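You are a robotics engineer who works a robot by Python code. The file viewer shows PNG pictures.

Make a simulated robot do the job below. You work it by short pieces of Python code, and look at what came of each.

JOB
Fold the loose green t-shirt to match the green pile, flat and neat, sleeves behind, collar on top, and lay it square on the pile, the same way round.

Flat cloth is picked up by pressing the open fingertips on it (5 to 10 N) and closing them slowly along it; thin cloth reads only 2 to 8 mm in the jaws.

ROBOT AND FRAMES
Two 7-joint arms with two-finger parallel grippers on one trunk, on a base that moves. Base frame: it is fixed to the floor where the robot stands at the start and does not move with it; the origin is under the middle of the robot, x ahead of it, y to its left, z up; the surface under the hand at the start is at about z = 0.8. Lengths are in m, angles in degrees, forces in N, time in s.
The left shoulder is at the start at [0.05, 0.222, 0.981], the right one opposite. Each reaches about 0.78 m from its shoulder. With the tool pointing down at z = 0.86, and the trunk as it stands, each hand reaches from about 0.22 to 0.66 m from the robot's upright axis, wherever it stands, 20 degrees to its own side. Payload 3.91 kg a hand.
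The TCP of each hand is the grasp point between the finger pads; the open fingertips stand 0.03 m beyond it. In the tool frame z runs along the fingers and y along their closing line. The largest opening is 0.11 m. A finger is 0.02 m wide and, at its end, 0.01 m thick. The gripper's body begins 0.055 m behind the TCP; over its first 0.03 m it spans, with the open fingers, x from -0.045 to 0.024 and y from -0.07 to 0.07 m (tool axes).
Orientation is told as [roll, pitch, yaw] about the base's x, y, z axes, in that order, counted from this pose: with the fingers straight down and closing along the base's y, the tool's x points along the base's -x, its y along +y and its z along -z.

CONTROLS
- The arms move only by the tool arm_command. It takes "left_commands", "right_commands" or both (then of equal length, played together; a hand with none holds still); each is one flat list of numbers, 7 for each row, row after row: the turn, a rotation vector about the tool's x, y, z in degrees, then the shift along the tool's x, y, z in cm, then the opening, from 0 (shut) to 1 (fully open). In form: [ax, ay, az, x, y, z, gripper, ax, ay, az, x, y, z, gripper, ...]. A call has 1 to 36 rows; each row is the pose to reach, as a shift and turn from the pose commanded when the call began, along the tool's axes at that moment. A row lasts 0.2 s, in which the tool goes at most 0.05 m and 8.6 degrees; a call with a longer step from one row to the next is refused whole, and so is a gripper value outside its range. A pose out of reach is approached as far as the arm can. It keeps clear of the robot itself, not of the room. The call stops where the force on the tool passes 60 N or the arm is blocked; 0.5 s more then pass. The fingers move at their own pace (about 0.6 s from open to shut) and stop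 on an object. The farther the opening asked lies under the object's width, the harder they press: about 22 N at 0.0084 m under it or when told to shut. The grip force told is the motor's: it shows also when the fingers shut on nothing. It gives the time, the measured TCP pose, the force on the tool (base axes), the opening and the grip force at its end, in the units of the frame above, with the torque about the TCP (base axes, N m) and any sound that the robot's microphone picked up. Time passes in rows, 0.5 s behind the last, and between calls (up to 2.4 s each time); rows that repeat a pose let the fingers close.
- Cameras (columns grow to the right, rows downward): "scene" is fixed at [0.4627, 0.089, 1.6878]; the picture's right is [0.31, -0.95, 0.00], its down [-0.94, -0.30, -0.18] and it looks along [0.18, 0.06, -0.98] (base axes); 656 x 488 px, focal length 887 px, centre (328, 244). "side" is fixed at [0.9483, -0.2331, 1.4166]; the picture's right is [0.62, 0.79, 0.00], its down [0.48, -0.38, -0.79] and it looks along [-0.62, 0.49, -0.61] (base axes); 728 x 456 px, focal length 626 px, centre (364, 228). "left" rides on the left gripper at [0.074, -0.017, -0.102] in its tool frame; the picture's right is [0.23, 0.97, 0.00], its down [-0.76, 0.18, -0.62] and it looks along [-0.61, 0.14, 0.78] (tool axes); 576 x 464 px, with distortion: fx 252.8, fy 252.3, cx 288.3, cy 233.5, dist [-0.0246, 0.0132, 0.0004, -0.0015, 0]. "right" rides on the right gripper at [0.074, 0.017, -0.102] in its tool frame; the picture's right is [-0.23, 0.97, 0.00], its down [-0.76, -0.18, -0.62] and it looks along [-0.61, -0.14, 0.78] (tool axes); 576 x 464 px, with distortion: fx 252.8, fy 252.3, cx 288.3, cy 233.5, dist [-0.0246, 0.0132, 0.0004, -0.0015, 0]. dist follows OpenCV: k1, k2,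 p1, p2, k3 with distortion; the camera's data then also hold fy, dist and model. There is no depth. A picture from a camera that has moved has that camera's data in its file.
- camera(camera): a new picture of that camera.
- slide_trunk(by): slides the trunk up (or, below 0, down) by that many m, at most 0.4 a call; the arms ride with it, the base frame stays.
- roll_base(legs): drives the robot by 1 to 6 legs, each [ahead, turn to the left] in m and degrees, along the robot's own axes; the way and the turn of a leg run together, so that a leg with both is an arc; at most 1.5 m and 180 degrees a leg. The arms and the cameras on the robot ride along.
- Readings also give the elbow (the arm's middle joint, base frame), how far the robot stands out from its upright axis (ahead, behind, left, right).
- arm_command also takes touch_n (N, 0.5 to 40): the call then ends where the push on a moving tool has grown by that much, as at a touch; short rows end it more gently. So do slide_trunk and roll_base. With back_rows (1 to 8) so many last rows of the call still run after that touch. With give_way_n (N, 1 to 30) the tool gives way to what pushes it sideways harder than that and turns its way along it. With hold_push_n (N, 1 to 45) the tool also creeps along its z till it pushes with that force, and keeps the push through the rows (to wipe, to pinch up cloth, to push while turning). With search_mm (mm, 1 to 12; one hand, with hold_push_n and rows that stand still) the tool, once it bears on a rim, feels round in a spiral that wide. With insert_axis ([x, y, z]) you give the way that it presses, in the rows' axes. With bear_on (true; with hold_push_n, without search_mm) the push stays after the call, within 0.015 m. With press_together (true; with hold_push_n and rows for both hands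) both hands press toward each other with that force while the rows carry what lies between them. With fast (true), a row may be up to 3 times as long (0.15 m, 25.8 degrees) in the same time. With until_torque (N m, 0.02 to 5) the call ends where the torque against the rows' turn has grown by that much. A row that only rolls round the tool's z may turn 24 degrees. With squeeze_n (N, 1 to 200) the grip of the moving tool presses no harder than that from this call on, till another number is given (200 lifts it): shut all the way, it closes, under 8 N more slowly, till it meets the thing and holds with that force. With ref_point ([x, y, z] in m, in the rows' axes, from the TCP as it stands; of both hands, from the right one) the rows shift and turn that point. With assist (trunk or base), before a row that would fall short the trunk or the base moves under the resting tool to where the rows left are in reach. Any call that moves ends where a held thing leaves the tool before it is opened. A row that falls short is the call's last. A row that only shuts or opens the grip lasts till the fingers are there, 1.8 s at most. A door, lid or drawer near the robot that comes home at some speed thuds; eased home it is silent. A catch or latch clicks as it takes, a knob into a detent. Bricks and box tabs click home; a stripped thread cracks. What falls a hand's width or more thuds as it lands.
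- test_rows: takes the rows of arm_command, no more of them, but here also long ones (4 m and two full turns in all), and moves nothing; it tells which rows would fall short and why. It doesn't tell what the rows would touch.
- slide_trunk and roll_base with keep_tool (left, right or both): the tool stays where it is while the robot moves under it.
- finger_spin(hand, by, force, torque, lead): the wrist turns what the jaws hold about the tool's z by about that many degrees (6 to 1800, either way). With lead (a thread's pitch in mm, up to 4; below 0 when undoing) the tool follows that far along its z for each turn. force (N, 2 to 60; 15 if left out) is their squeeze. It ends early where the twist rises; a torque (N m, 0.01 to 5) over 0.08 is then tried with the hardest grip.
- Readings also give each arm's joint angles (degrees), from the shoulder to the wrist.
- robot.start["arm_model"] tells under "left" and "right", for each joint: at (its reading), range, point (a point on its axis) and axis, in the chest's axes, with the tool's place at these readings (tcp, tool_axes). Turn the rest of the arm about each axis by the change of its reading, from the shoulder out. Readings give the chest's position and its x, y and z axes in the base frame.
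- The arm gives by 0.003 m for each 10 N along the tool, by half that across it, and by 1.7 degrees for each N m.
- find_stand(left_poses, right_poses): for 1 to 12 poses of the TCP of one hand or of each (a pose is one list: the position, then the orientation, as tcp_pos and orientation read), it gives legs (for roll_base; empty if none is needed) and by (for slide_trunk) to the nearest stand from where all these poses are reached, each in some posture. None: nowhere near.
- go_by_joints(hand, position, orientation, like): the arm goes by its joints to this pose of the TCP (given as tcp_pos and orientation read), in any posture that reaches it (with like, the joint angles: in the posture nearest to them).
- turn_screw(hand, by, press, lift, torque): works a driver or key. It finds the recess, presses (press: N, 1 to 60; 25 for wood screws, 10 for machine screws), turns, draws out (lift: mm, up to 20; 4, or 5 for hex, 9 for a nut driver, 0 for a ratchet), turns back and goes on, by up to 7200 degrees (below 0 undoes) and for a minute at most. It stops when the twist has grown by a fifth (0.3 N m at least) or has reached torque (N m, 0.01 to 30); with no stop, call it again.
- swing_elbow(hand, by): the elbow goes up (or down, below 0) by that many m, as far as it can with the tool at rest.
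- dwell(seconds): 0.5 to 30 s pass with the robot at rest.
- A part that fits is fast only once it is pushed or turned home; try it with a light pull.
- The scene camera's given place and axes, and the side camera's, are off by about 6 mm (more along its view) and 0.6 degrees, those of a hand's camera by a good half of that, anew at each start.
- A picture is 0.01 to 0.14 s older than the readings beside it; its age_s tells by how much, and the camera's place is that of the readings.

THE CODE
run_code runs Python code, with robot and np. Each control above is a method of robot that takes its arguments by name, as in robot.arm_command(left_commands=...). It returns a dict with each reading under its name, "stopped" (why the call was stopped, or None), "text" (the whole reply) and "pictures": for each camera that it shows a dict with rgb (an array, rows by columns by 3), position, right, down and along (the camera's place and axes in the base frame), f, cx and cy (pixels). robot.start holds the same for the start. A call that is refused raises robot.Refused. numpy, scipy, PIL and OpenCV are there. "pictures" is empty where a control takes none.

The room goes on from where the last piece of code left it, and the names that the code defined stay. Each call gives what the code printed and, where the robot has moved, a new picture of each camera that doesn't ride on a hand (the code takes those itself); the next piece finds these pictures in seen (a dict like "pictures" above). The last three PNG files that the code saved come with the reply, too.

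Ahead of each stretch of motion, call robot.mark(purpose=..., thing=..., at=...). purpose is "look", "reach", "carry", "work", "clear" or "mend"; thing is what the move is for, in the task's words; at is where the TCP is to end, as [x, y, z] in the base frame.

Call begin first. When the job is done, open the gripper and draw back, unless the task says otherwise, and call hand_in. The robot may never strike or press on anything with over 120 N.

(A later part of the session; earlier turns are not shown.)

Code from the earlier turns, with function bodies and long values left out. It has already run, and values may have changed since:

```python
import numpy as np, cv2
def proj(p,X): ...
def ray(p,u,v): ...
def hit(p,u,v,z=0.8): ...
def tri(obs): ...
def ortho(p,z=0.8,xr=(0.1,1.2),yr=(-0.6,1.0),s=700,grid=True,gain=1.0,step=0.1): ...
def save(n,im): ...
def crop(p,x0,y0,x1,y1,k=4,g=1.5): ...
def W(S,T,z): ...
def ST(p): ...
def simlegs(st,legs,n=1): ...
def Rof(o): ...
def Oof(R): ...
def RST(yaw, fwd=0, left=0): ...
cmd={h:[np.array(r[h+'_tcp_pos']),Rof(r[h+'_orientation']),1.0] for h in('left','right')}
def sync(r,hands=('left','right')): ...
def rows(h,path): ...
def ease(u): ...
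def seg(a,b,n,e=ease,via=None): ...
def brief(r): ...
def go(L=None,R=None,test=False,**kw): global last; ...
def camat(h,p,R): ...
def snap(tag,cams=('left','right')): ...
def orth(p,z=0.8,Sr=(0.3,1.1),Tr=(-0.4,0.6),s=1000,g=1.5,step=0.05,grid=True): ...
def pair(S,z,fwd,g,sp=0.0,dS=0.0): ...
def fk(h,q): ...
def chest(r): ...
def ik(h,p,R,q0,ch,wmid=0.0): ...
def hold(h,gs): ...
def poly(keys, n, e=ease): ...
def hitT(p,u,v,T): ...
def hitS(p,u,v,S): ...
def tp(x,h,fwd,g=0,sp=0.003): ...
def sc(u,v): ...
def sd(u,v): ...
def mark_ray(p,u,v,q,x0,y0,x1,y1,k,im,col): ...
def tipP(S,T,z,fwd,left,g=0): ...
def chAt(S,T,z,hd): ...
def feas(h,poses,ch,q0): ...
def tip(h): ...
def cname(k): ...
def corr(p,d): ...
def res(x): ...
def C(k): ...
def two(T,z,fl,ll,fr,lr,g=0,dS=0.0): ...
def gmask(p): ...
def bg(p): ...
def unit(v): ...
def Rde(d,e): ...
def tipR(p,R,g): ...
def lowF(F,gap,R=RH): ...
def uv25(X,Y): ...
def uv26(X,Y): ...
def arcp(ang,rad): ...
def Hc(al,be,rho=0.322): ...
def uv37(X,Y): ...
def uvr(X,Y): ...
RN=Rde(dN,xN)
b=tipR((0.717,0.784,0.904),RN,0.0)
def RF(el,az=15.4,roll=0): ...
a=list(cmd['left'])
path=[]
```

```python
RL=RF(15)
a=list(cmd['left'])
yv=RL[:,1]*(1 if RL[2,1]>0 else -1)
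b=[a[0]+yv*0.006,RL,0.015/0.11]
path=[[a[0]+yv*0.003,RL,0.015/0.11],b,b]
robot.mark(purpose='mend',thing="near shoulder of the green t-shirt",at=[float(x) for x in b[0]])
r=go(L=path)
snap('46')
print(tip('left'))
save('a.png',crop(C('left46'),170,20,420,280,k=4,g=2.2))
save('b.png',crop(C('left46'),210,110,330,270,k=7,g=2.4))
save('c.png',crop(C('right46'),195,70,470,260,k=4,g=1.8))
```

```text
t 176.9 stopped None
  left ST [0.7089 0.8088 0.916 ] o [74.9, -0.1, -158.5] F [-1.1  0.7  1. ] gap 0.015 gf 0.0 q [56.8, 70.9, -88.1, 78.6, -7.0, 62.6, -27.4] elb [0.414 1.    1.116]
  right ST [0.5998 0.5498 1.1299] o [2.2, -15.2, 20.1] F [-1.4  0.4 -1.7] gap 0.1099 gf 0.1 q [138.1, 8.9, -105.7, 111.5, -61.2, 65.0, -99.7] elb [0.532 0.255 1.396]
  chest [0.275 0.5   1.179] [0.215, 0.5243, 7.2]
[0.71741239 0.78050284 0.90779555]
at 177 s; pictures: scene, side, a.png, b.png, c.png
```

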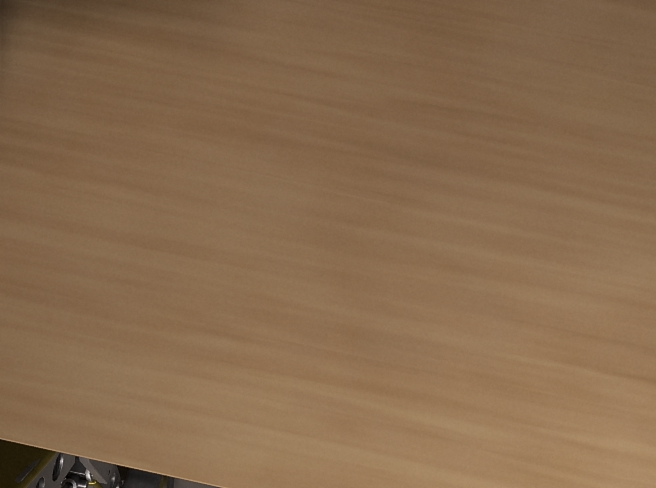

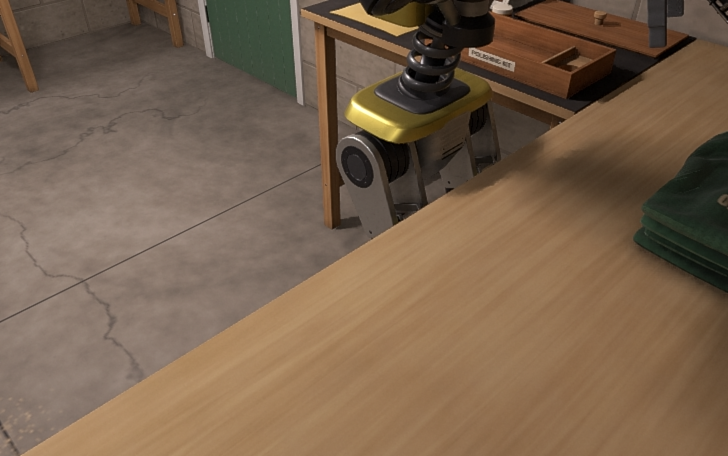

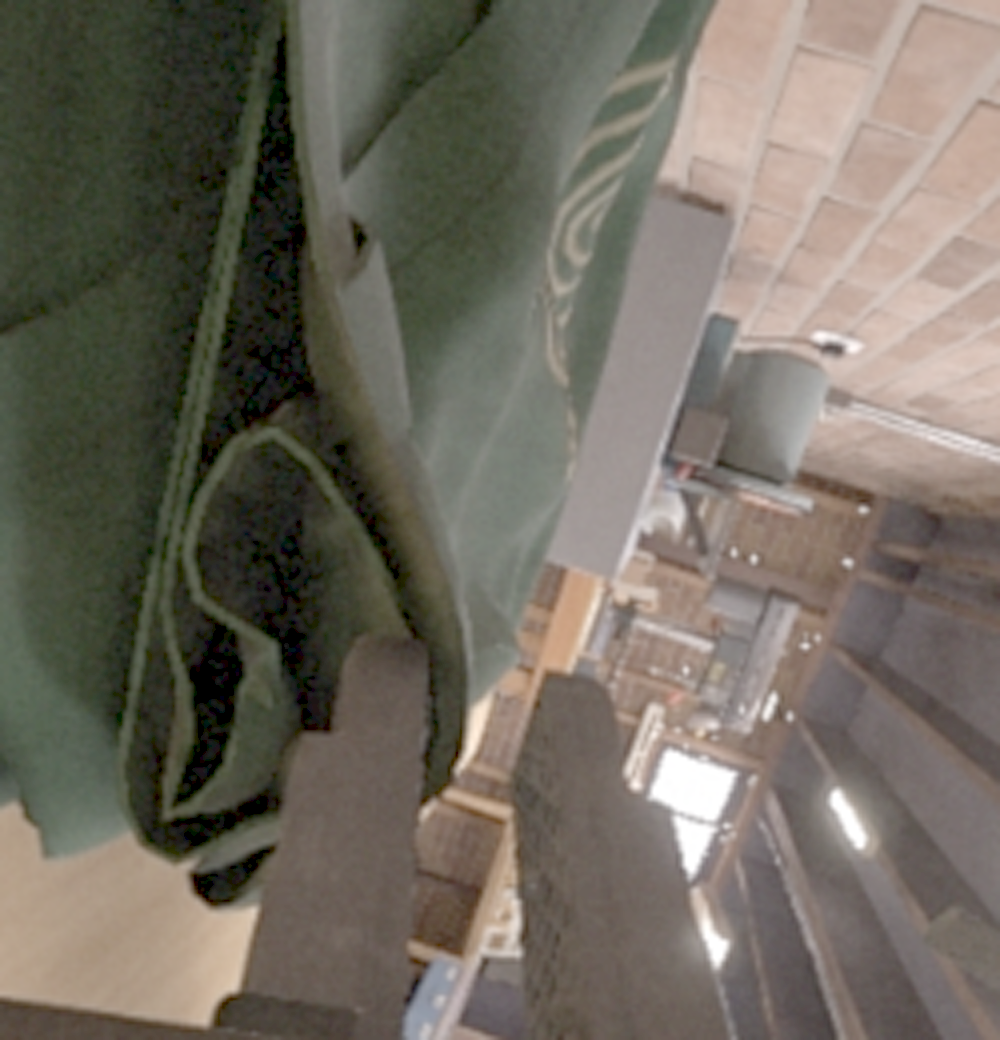

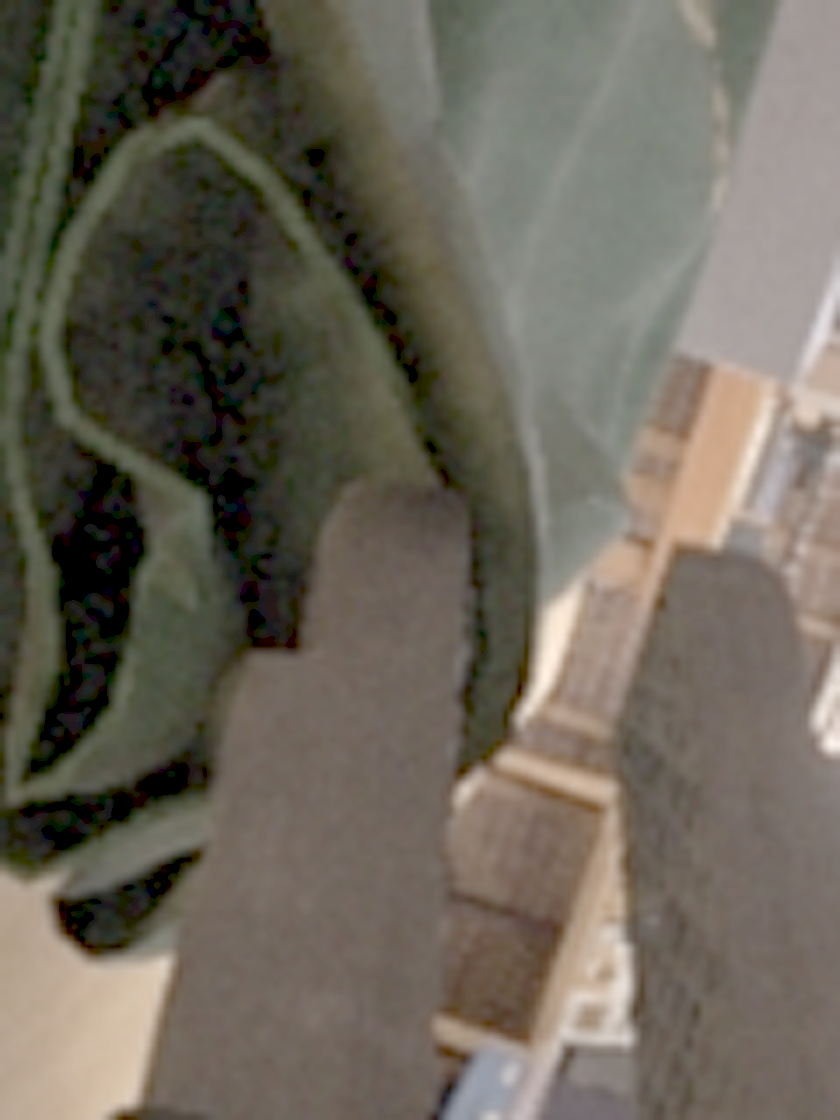

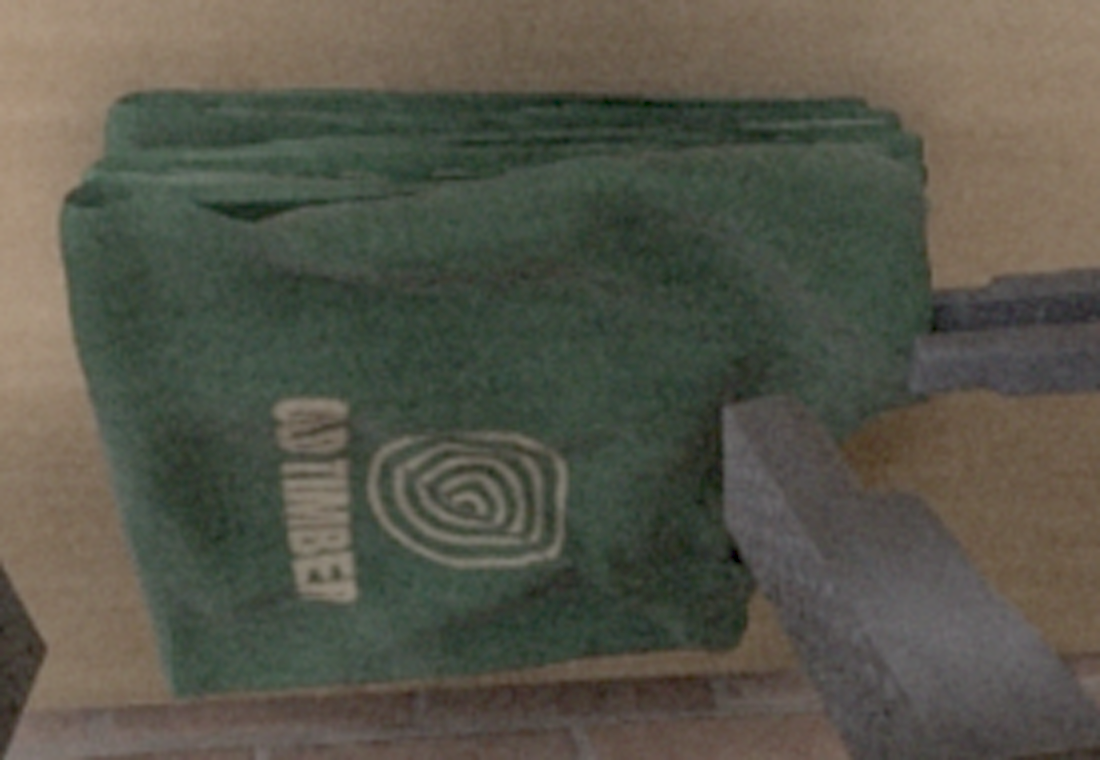

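```python
a=list(cmd['left'])
b=tipR((0.7185,0.778,0.919),RL,a[2])
path=seg(a,b,3)
robot.mark(purpose='mend',thing="near shoulder of the green t-shirt",at=[float(x) for x in b[0]])
r=go(L=path)
snap('47')
print(tip('left'))
save('a.png',crop(C('left47'),170,20,420,280,k=4,g=2.2))
save('b.png',crop(C('left47'),195,110,315,270,k=7,g=2.4))
save('c.png',crop(C('right47'),195,70,470,260,k=4,g=1.8))
```

```text
t 177.8 stopped None
  left ST [0.7102 0.8064 0.9271] o [74.9, -0.1, -158.5] F [-0.9  1.8  0.6] gap 0.015 gf 0.0 q [57.9, 71.9, -87.8, 80.3, -7.7, 61.9, -25.6] elb [0.412 1.001 1.12 ]
  right ST [0.5998 0.5498 1.1299] o [2.2, -15.2, 20.1] F [-1.4  0.4 -1.8] gap 0.1099 gf 0.1 q [138.1, 8.9, -105.7, 111.5, -61.2, 65.0, -99.7] elb [0.532 0.255 1.396]
  chest [0.275 0.5   1.179] [0.215, 0.5243, 7.2]
[0.7185 0.778  0.919 ]
at 178 s; pictures: scene, side, a.png, b.png, c.png
```

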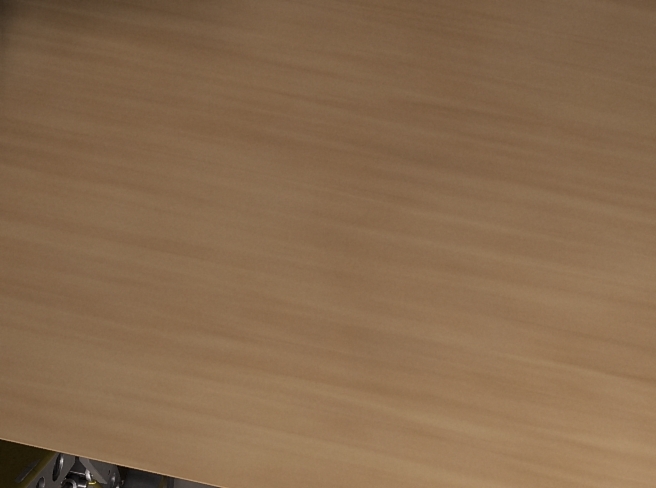

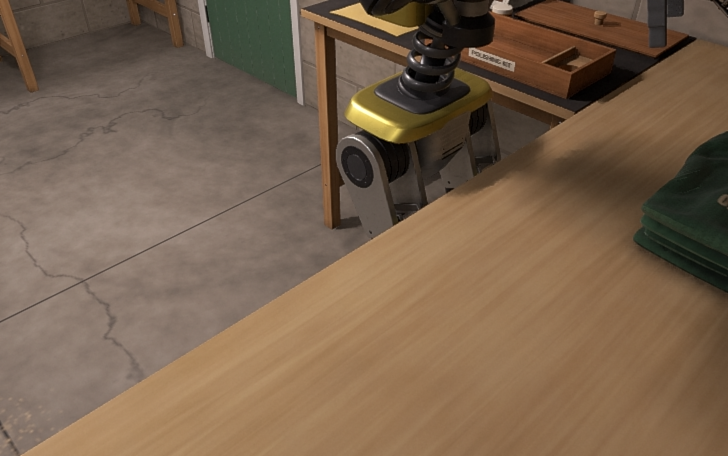

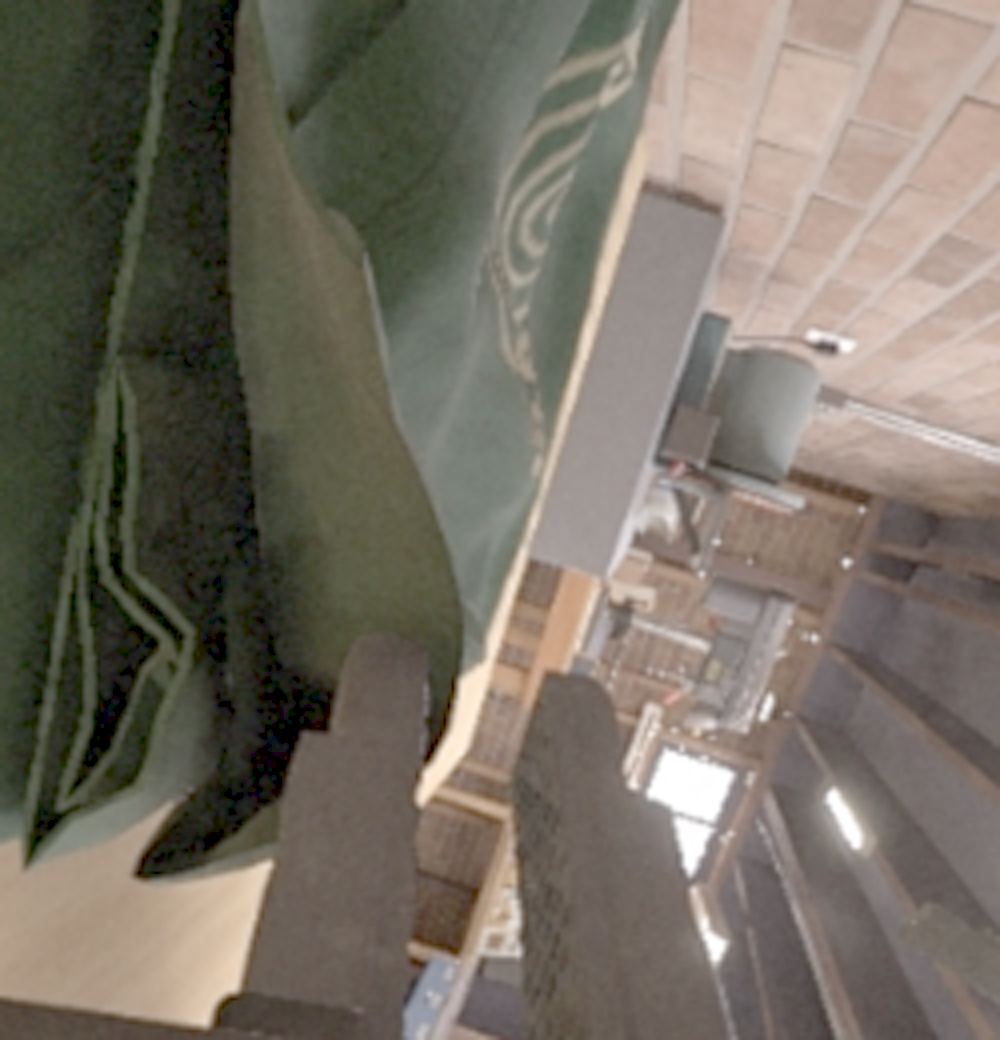

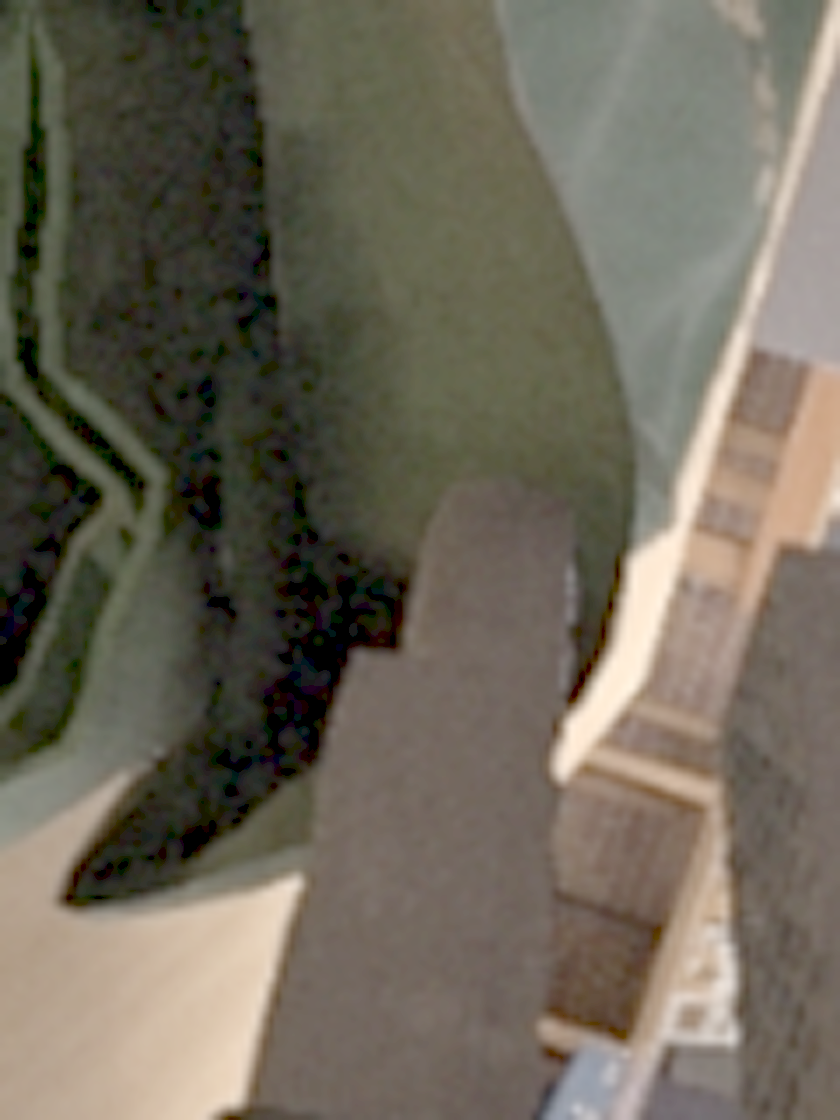

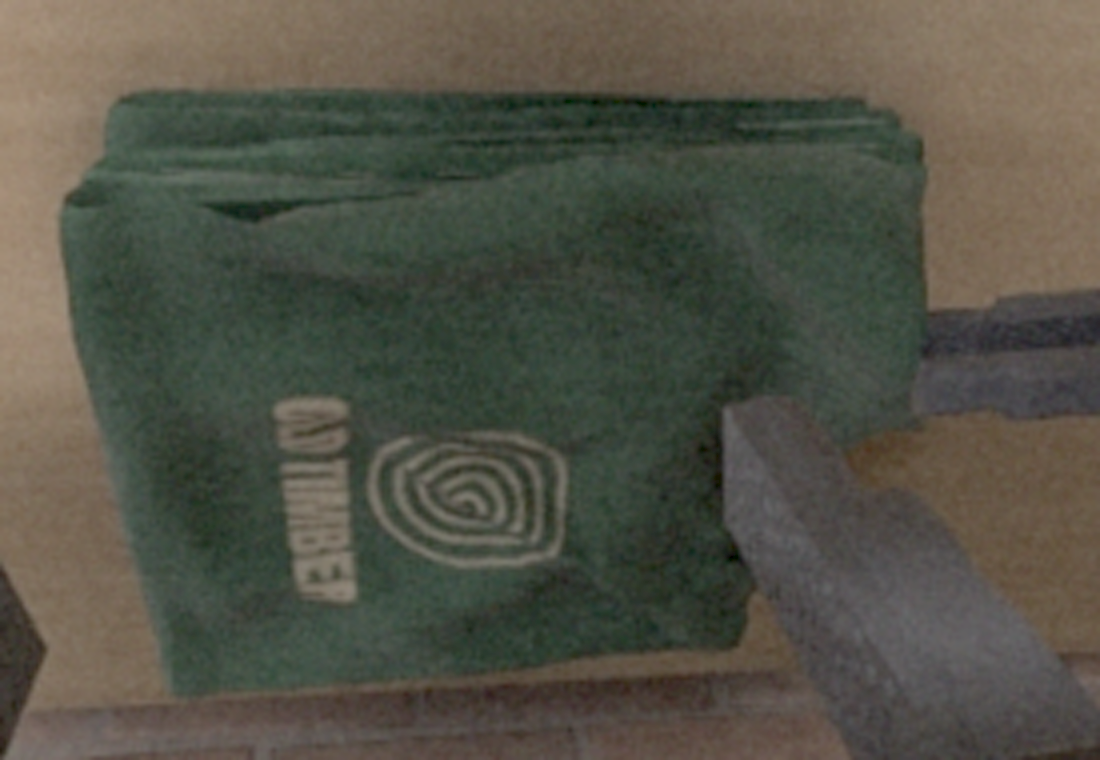

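```python
a=list(cmd['left'])
dv=RL[:,2]
p1=a[0]+dv*0.004; p2=a[0]+dv*0.008
path=[[p1,RL,a[2]],[p2,RL,a[2]],[p2-yv*0.003,RL,0.0],[p2-yv*0.005,RL,0.0],[p2-yv*0.005,RL,0.0]]
robot.mark(purpose='mend',thing="near shoulder of the green t-shirt",at=[float(x) for x in path[-1][0]])
r=go(L=path)
snap('48')
print(tip('left'))
save('a.png',crop(C('left48'),170,20,420,280,k=4,g=2.2))
save('c.png',crop(C('right48'),195,70,470,260,k=4,g=1.8))
```

```text
t 179.0 stopped None
  left ST [0.7116 0.8004 0.9202] o [74.9, -0.2, -158.4] F [-0.9  2.2  1.1] gap 0.0021 gf 21.7 q [57.1, 70.8, -87.7, 80.0, -7.5, 61.0, -26.3] elb [0.415 1.    1.116]
  right ST [0.5998 0.5498 1.1299] o [2.2, -15.2, 20.1] F [-1.4  0.4 -1.8] gap 0.1099 gf 0.0 q [138.1, 8.9, -105.7, 111.5, -61.2, 65.0, -99.7] elb [0.532 0.255 1.396]
  chest [0.275 0.5   1.179] [0.215, 0.5243, 7.2]
[0.72020841 0.77179767 0.91209982]
at 179 s; pictures: scene, side, a.png, c.png
```

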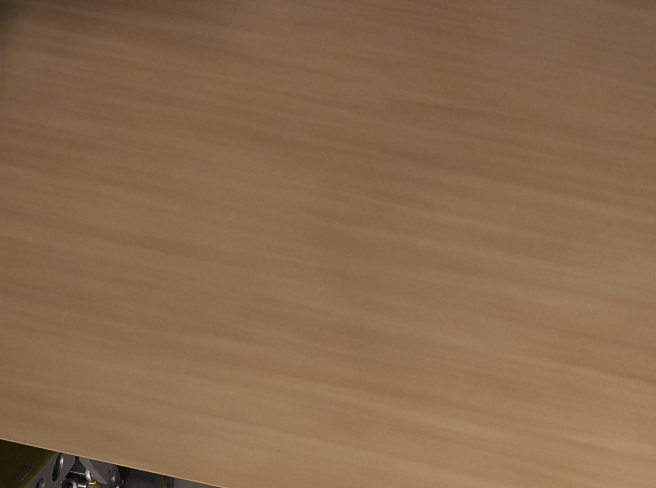

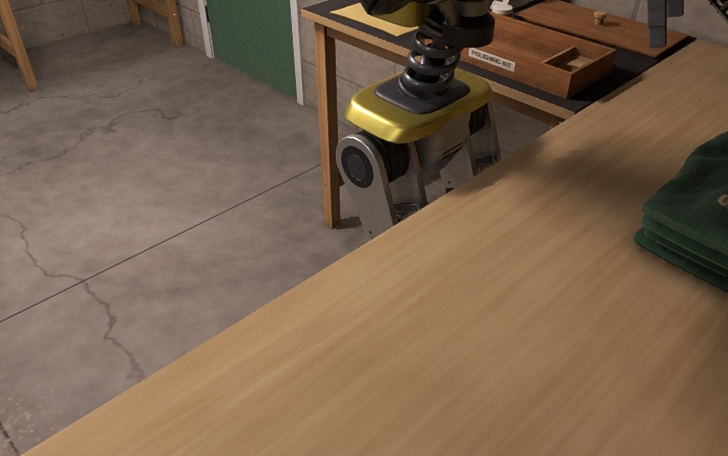

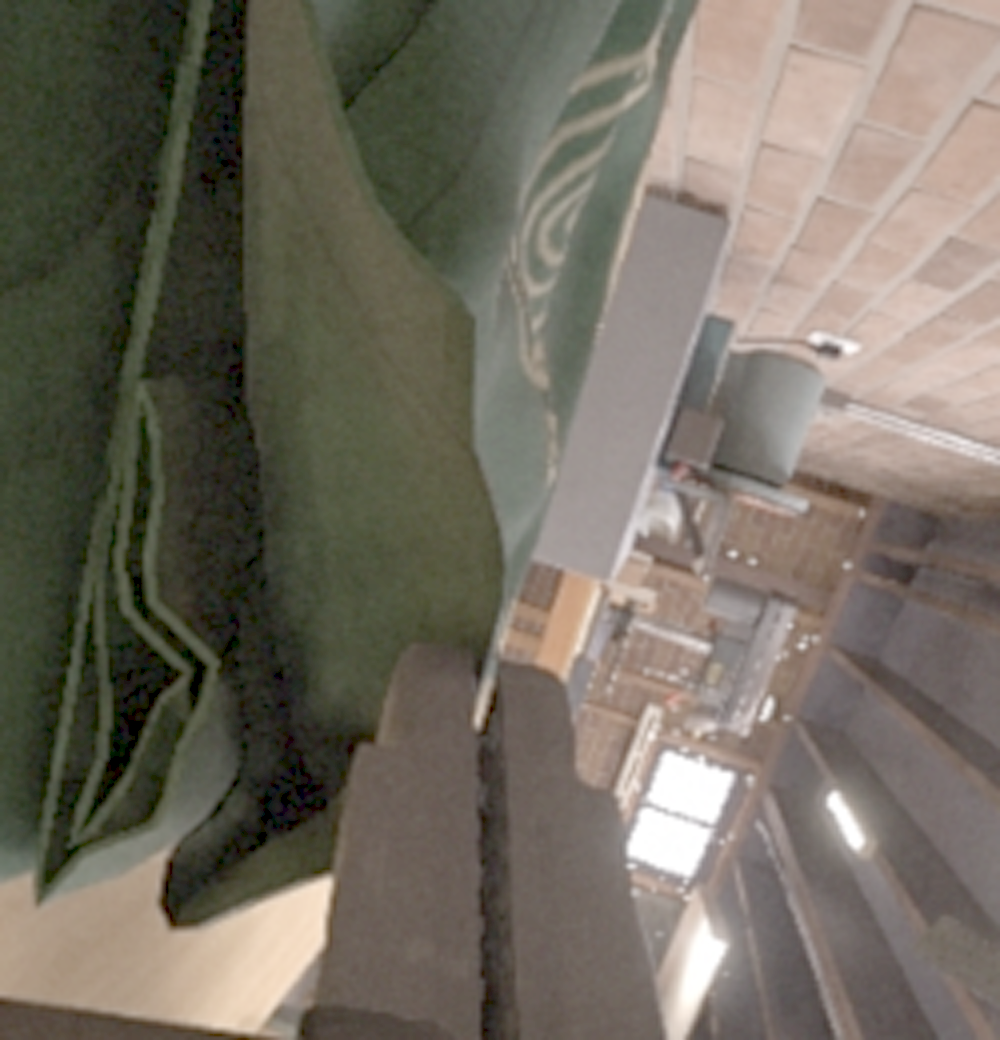

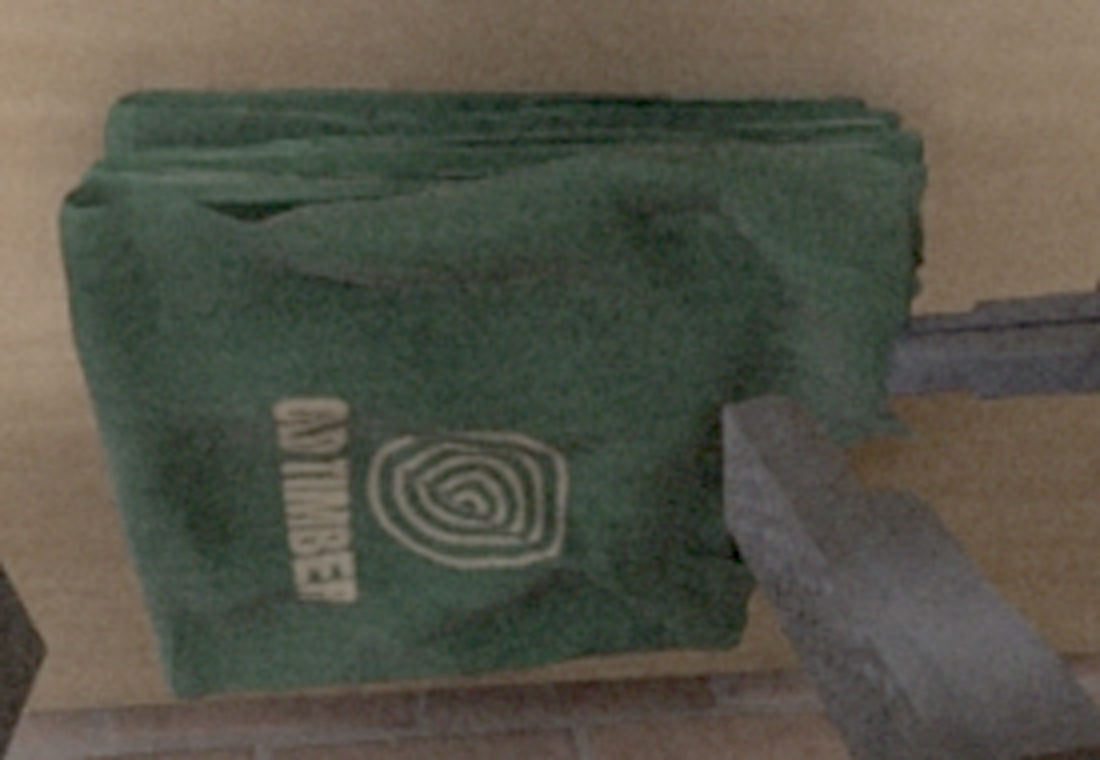

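```python
try:
    print('neck tip',tri([(C('left48'),170+470/4,20+315/4),(C('right48'),195+905/4,70+430/4)]))
except Exception as e: print(e)
foot=np.array([0.845,0.669,0.876]); nn=np.array([-0.766,0.642,0]); al=np.array([0.642,0.766,0])
t0=np.array(tip('left')); d0=t0-foot
r0=np.hypot(d0@nn,d0[2]); ph0=np.degrees(np.arctan2(d0[2],d0@nn)); a0=d0@al
print(r0,ph0,a0)
def arcpose(f,phi1=95):
    ph=np.radians(ph0+(phi1-ph0)*f); k=min(1,f/0.45); k=k*k*(3-2*k)
    rr=r0+(0.186-r0)*k
    X=foot+rr*(np.cos(ph)*nn+np.array([0,0,np.sin(ph)]))+al*a0*(1-k)
    return tipR(tuple(X),RF(15+25*f,15.4),0.0)
path=[arcpose(ease(t)) for t in np.linspace(0,1,17)[1:]]
res=robot.test_rows(left_commands=rows('left',path))['text'][:400]; print(res)
if 'every row is in reach' in res:
    robot.mark(purpose='mend',thing="near shoulder of the green t-shirt",at=[float(x) for x in path[-1][0]])
    r=go(L=path)
    snap('49')
    print(tip('left'))
    save('a.png',crop(C('left49'),0,0,576,330,k=2,g=2.0))
    save('c.png',crop(C('right49'),180,50,500,300,k=4,g=1.8))
```

```text
neck tip (array([0.67614292, 0.88139978, 0.90341776]), [array([ 3.5, -2.6]), array([ 0.1, -1.1])])
0.16556987544811616 12.593571049850265 -0.0013731855356071444
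every row is in reach
t 182.8 stopped None
  left ST [0.8505 0.6803 1.0806] o [50.1, -0.2, -158.6] F [-0.7  1.6  2. ] gap 0.0021 gf 21.9 q [93.9, 44.9, -92.1, 70.6, -45.6, 61.8, 29.6] elb [0.543 0.923 1.194]
  right ST [0.5999 0.5498 1.1299] o [2.1, -15.2, 20.1] F [-1.2  0.6 -1.7] gap 0.1099 gf 0.0 q [138.1, 8.9, -105.8, 111.5, -61.3, 65.0, -99.7] elb [0.532 0.255 1.396]
  chest [0.275 0.5   1.179] [0.215, 0.5243, 7.3]
[0.8574176  0.65859256 1.06129221]
at 183 s; pictures: scene, side, a.png, c.png
```

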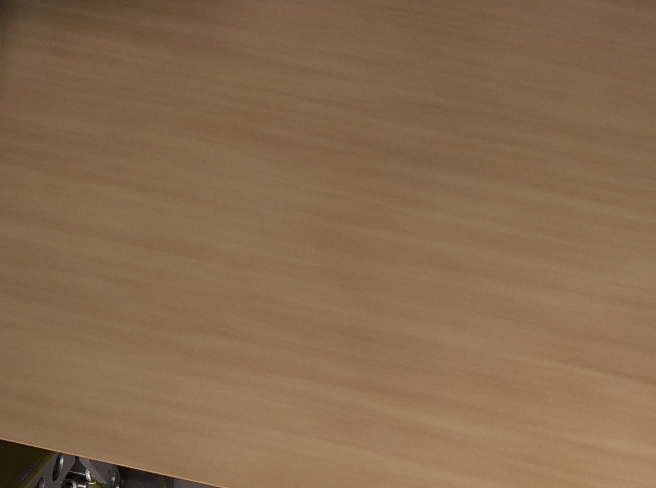

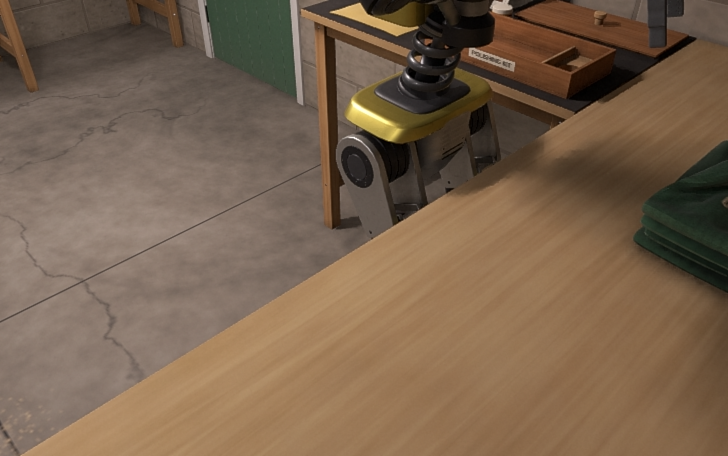

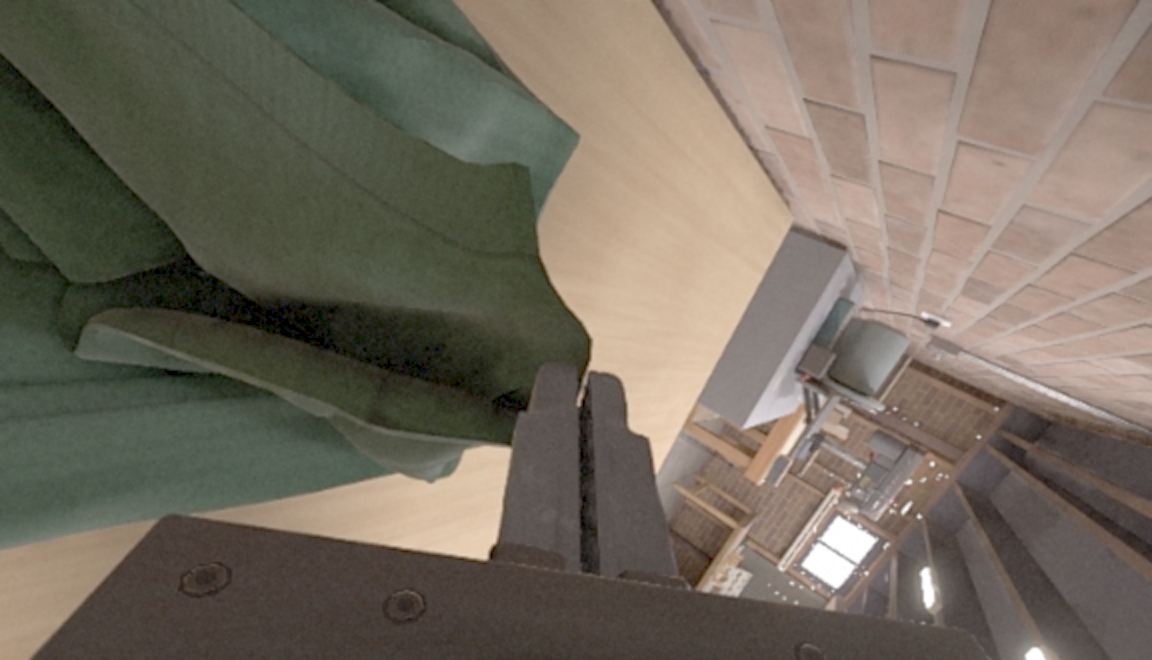

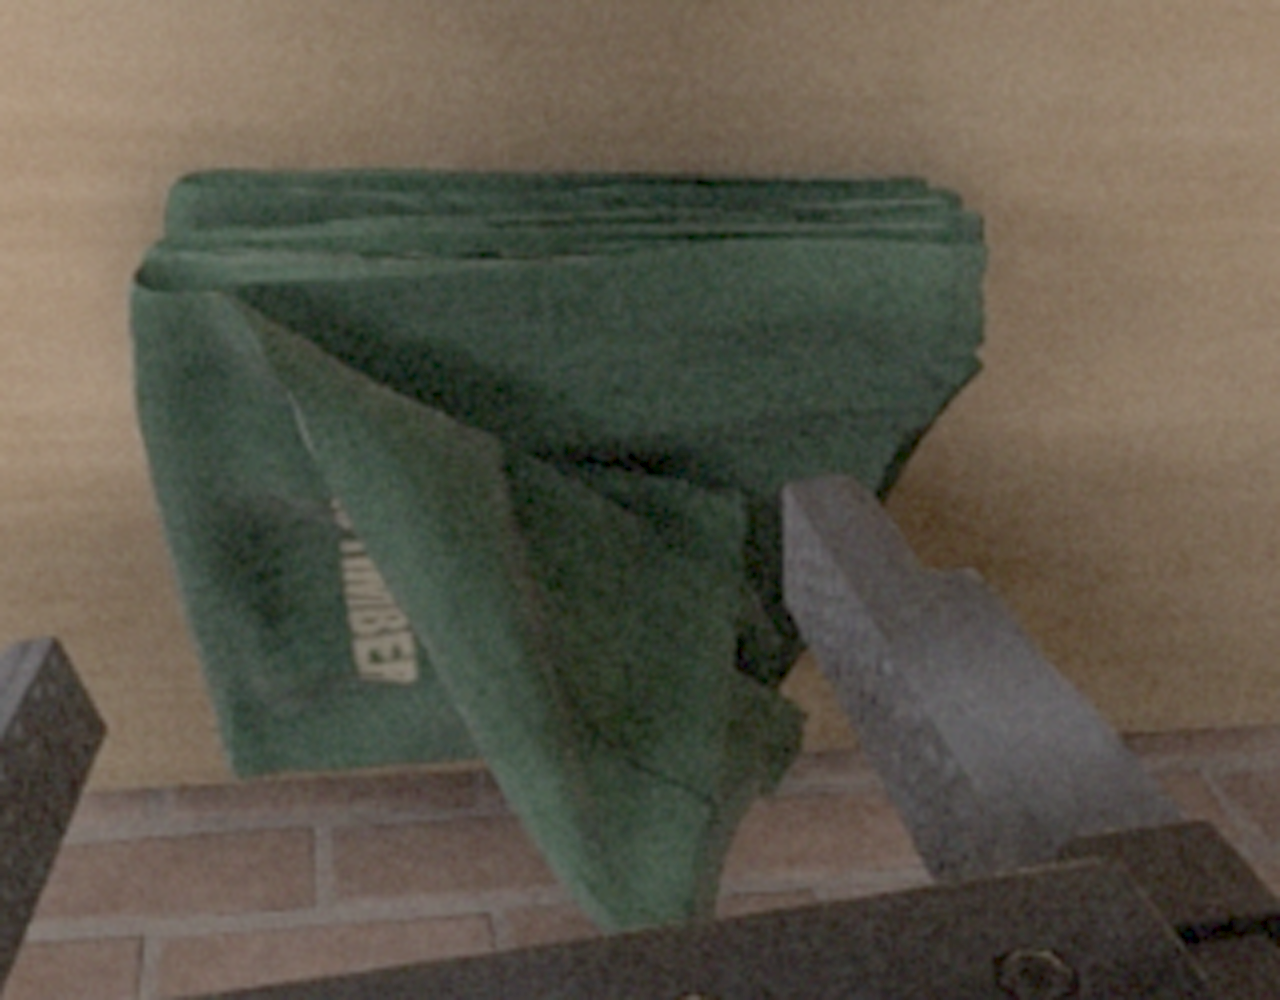

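```python
save('a.png',crop(C('left49'),0,0,330,300,k=3,g=2.3))
save('b.png',orth(C('right49'),0.865,(0.62,1.0),(0.42,0.88),2200,g=1.9))
save('c.png',orth(C('left49'),0.865,(0.62,1.0),(0.42,0.88),2200,g=2.2))
```

```text
at 183 s; pictures: a.png, b.png, c.png
```

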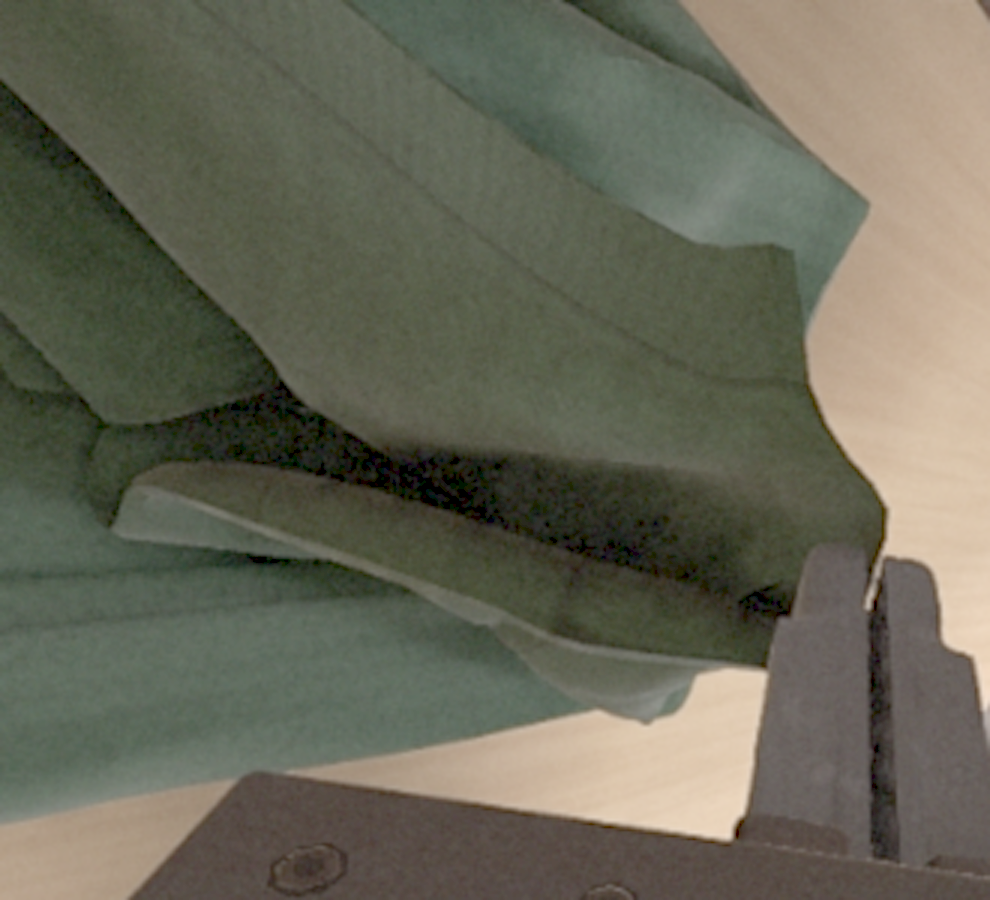

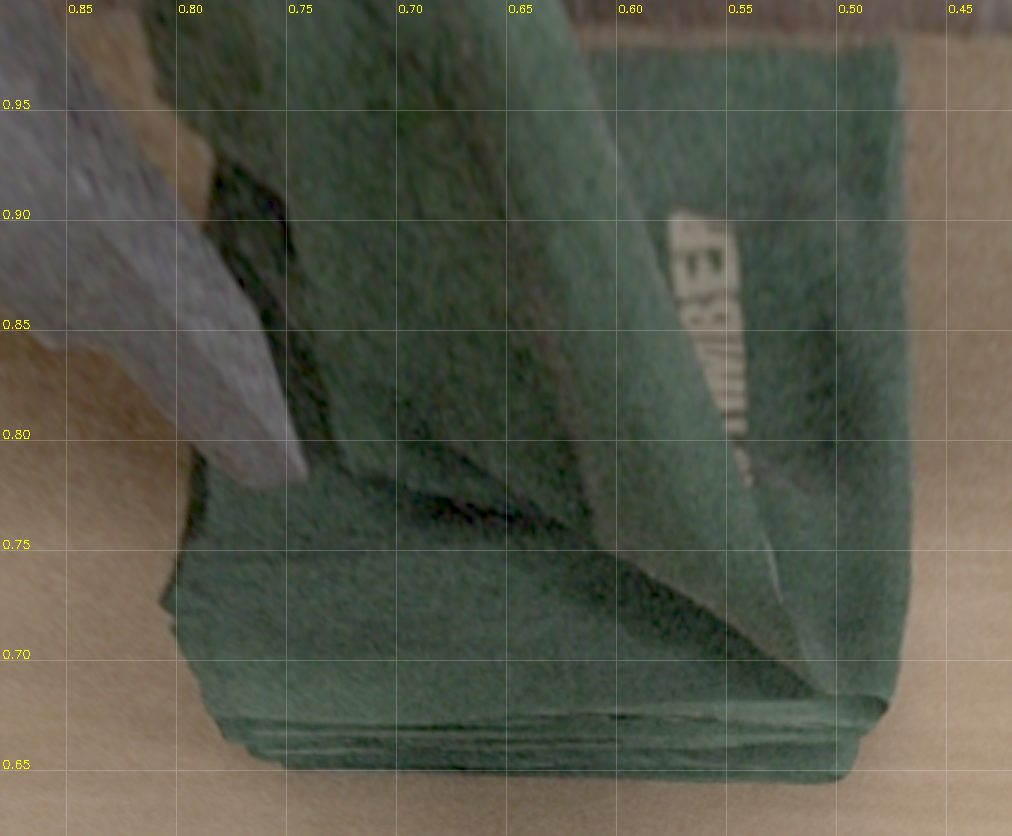

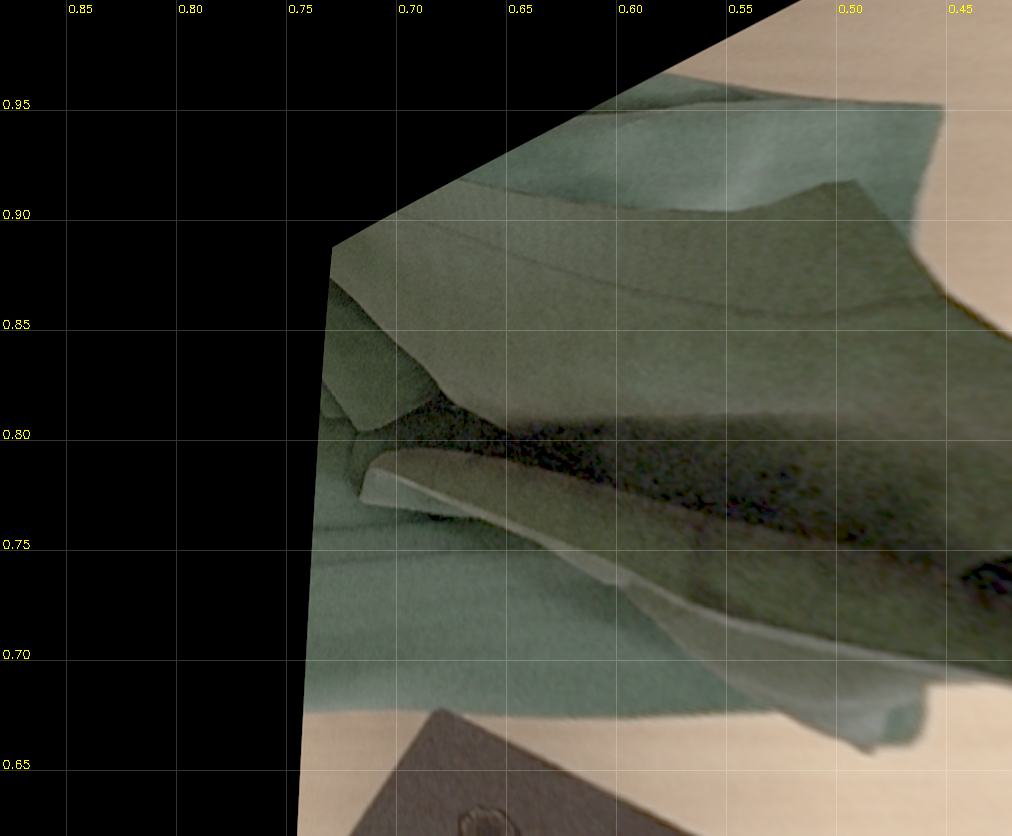

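```python
from scipy.interpolate import CubicSpline
K=np.array([tip('left'),(0.884,0.658,1.042),(0.885,0.684,1.008),(0.854,0.721,0.980),(0.804,0.759,0.948),(0.753,0.783,0.918),(0.716,0.793,0.898)])
s=np.r_[0,np.cumsum(np.linalg.norm(np.diff(K,axis=0),axis=1))]; cs=CubicSpline(s/s[-1],K,bc_type='natural')
path=[]
for t in np.linspace(0,1,23)[1:]:
    f=ease(t)
    path.append(tipR(tuple(cs(f)),RF(40-20*f,15.4,10*f),0.0))
A_=np.array([0.68,0.472,0.876]);B_=np.array([0.955,0.80,0.876])
print([ (round(float(np.linalg.norm(cs(f)-A_)),3),round(float(np.linalg.norm(cs(f)-B_)),3)) for f in np.linspace(0,1,9)])
res=robot.test_rows(left_commands=rows('left',path))['text'][:400]; print(res)
if 'every row is in reach' in res:
    robot.mark(purpose='mend',thing="near shoulder of the green t-shirt",at=[float(x) for x in path[-1][0]])
    r=go(L=path)
    snap('50')
    print(tip('left'))
    save('a.png',crop(C('left50'),100,0,420,280,k=3,g=2.2))
    save('b.png',crop(C('right50'),195,70,470,260,k=4,g=1.8))
    save('c.png',orth(C('right50'),0.875,(0.62,1.0),(0.42,0.88),2200,g=1.9))
```

```text
[(0.317, 0.253), (0.323, 0.225), (0.323, 0.188), (0.322, 0.168), (0.321, 0.164), (0.321, 0.169), (0.321, 0.186), (0.322, 0.21), (0.324, 0.24)]
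every row is in reach
t 188.8 stopped None
  left ST [0.7076 0.8209 0.9092] o [69.5, 9.2, -162.1] F [0.  1.2 2. ] gap 0.0021 gf 22.5 q [51.3, 71.8, -79.2, 78.6, -16.2, 62.2, -31.4] elb [0.407 1.002 1.112]
  right ST [0.6    0.5498 1.1299] o [2.2, -15.2, 20.1] F [-0.8  1.2 -1.4] gap 0.1099 gf 0.0 q [138.1, 9.0, -105.7, 111.4, -61.2, 65.1, -99.7] elb [0.532 0.255 1.396]
  chest [0.275 0.5   1.178] [0.215, 0.5243, 7.2]
[0.716 0.793 0.898]
at 189 s; pictures: scene, side, a.png, b.png, c.png
```

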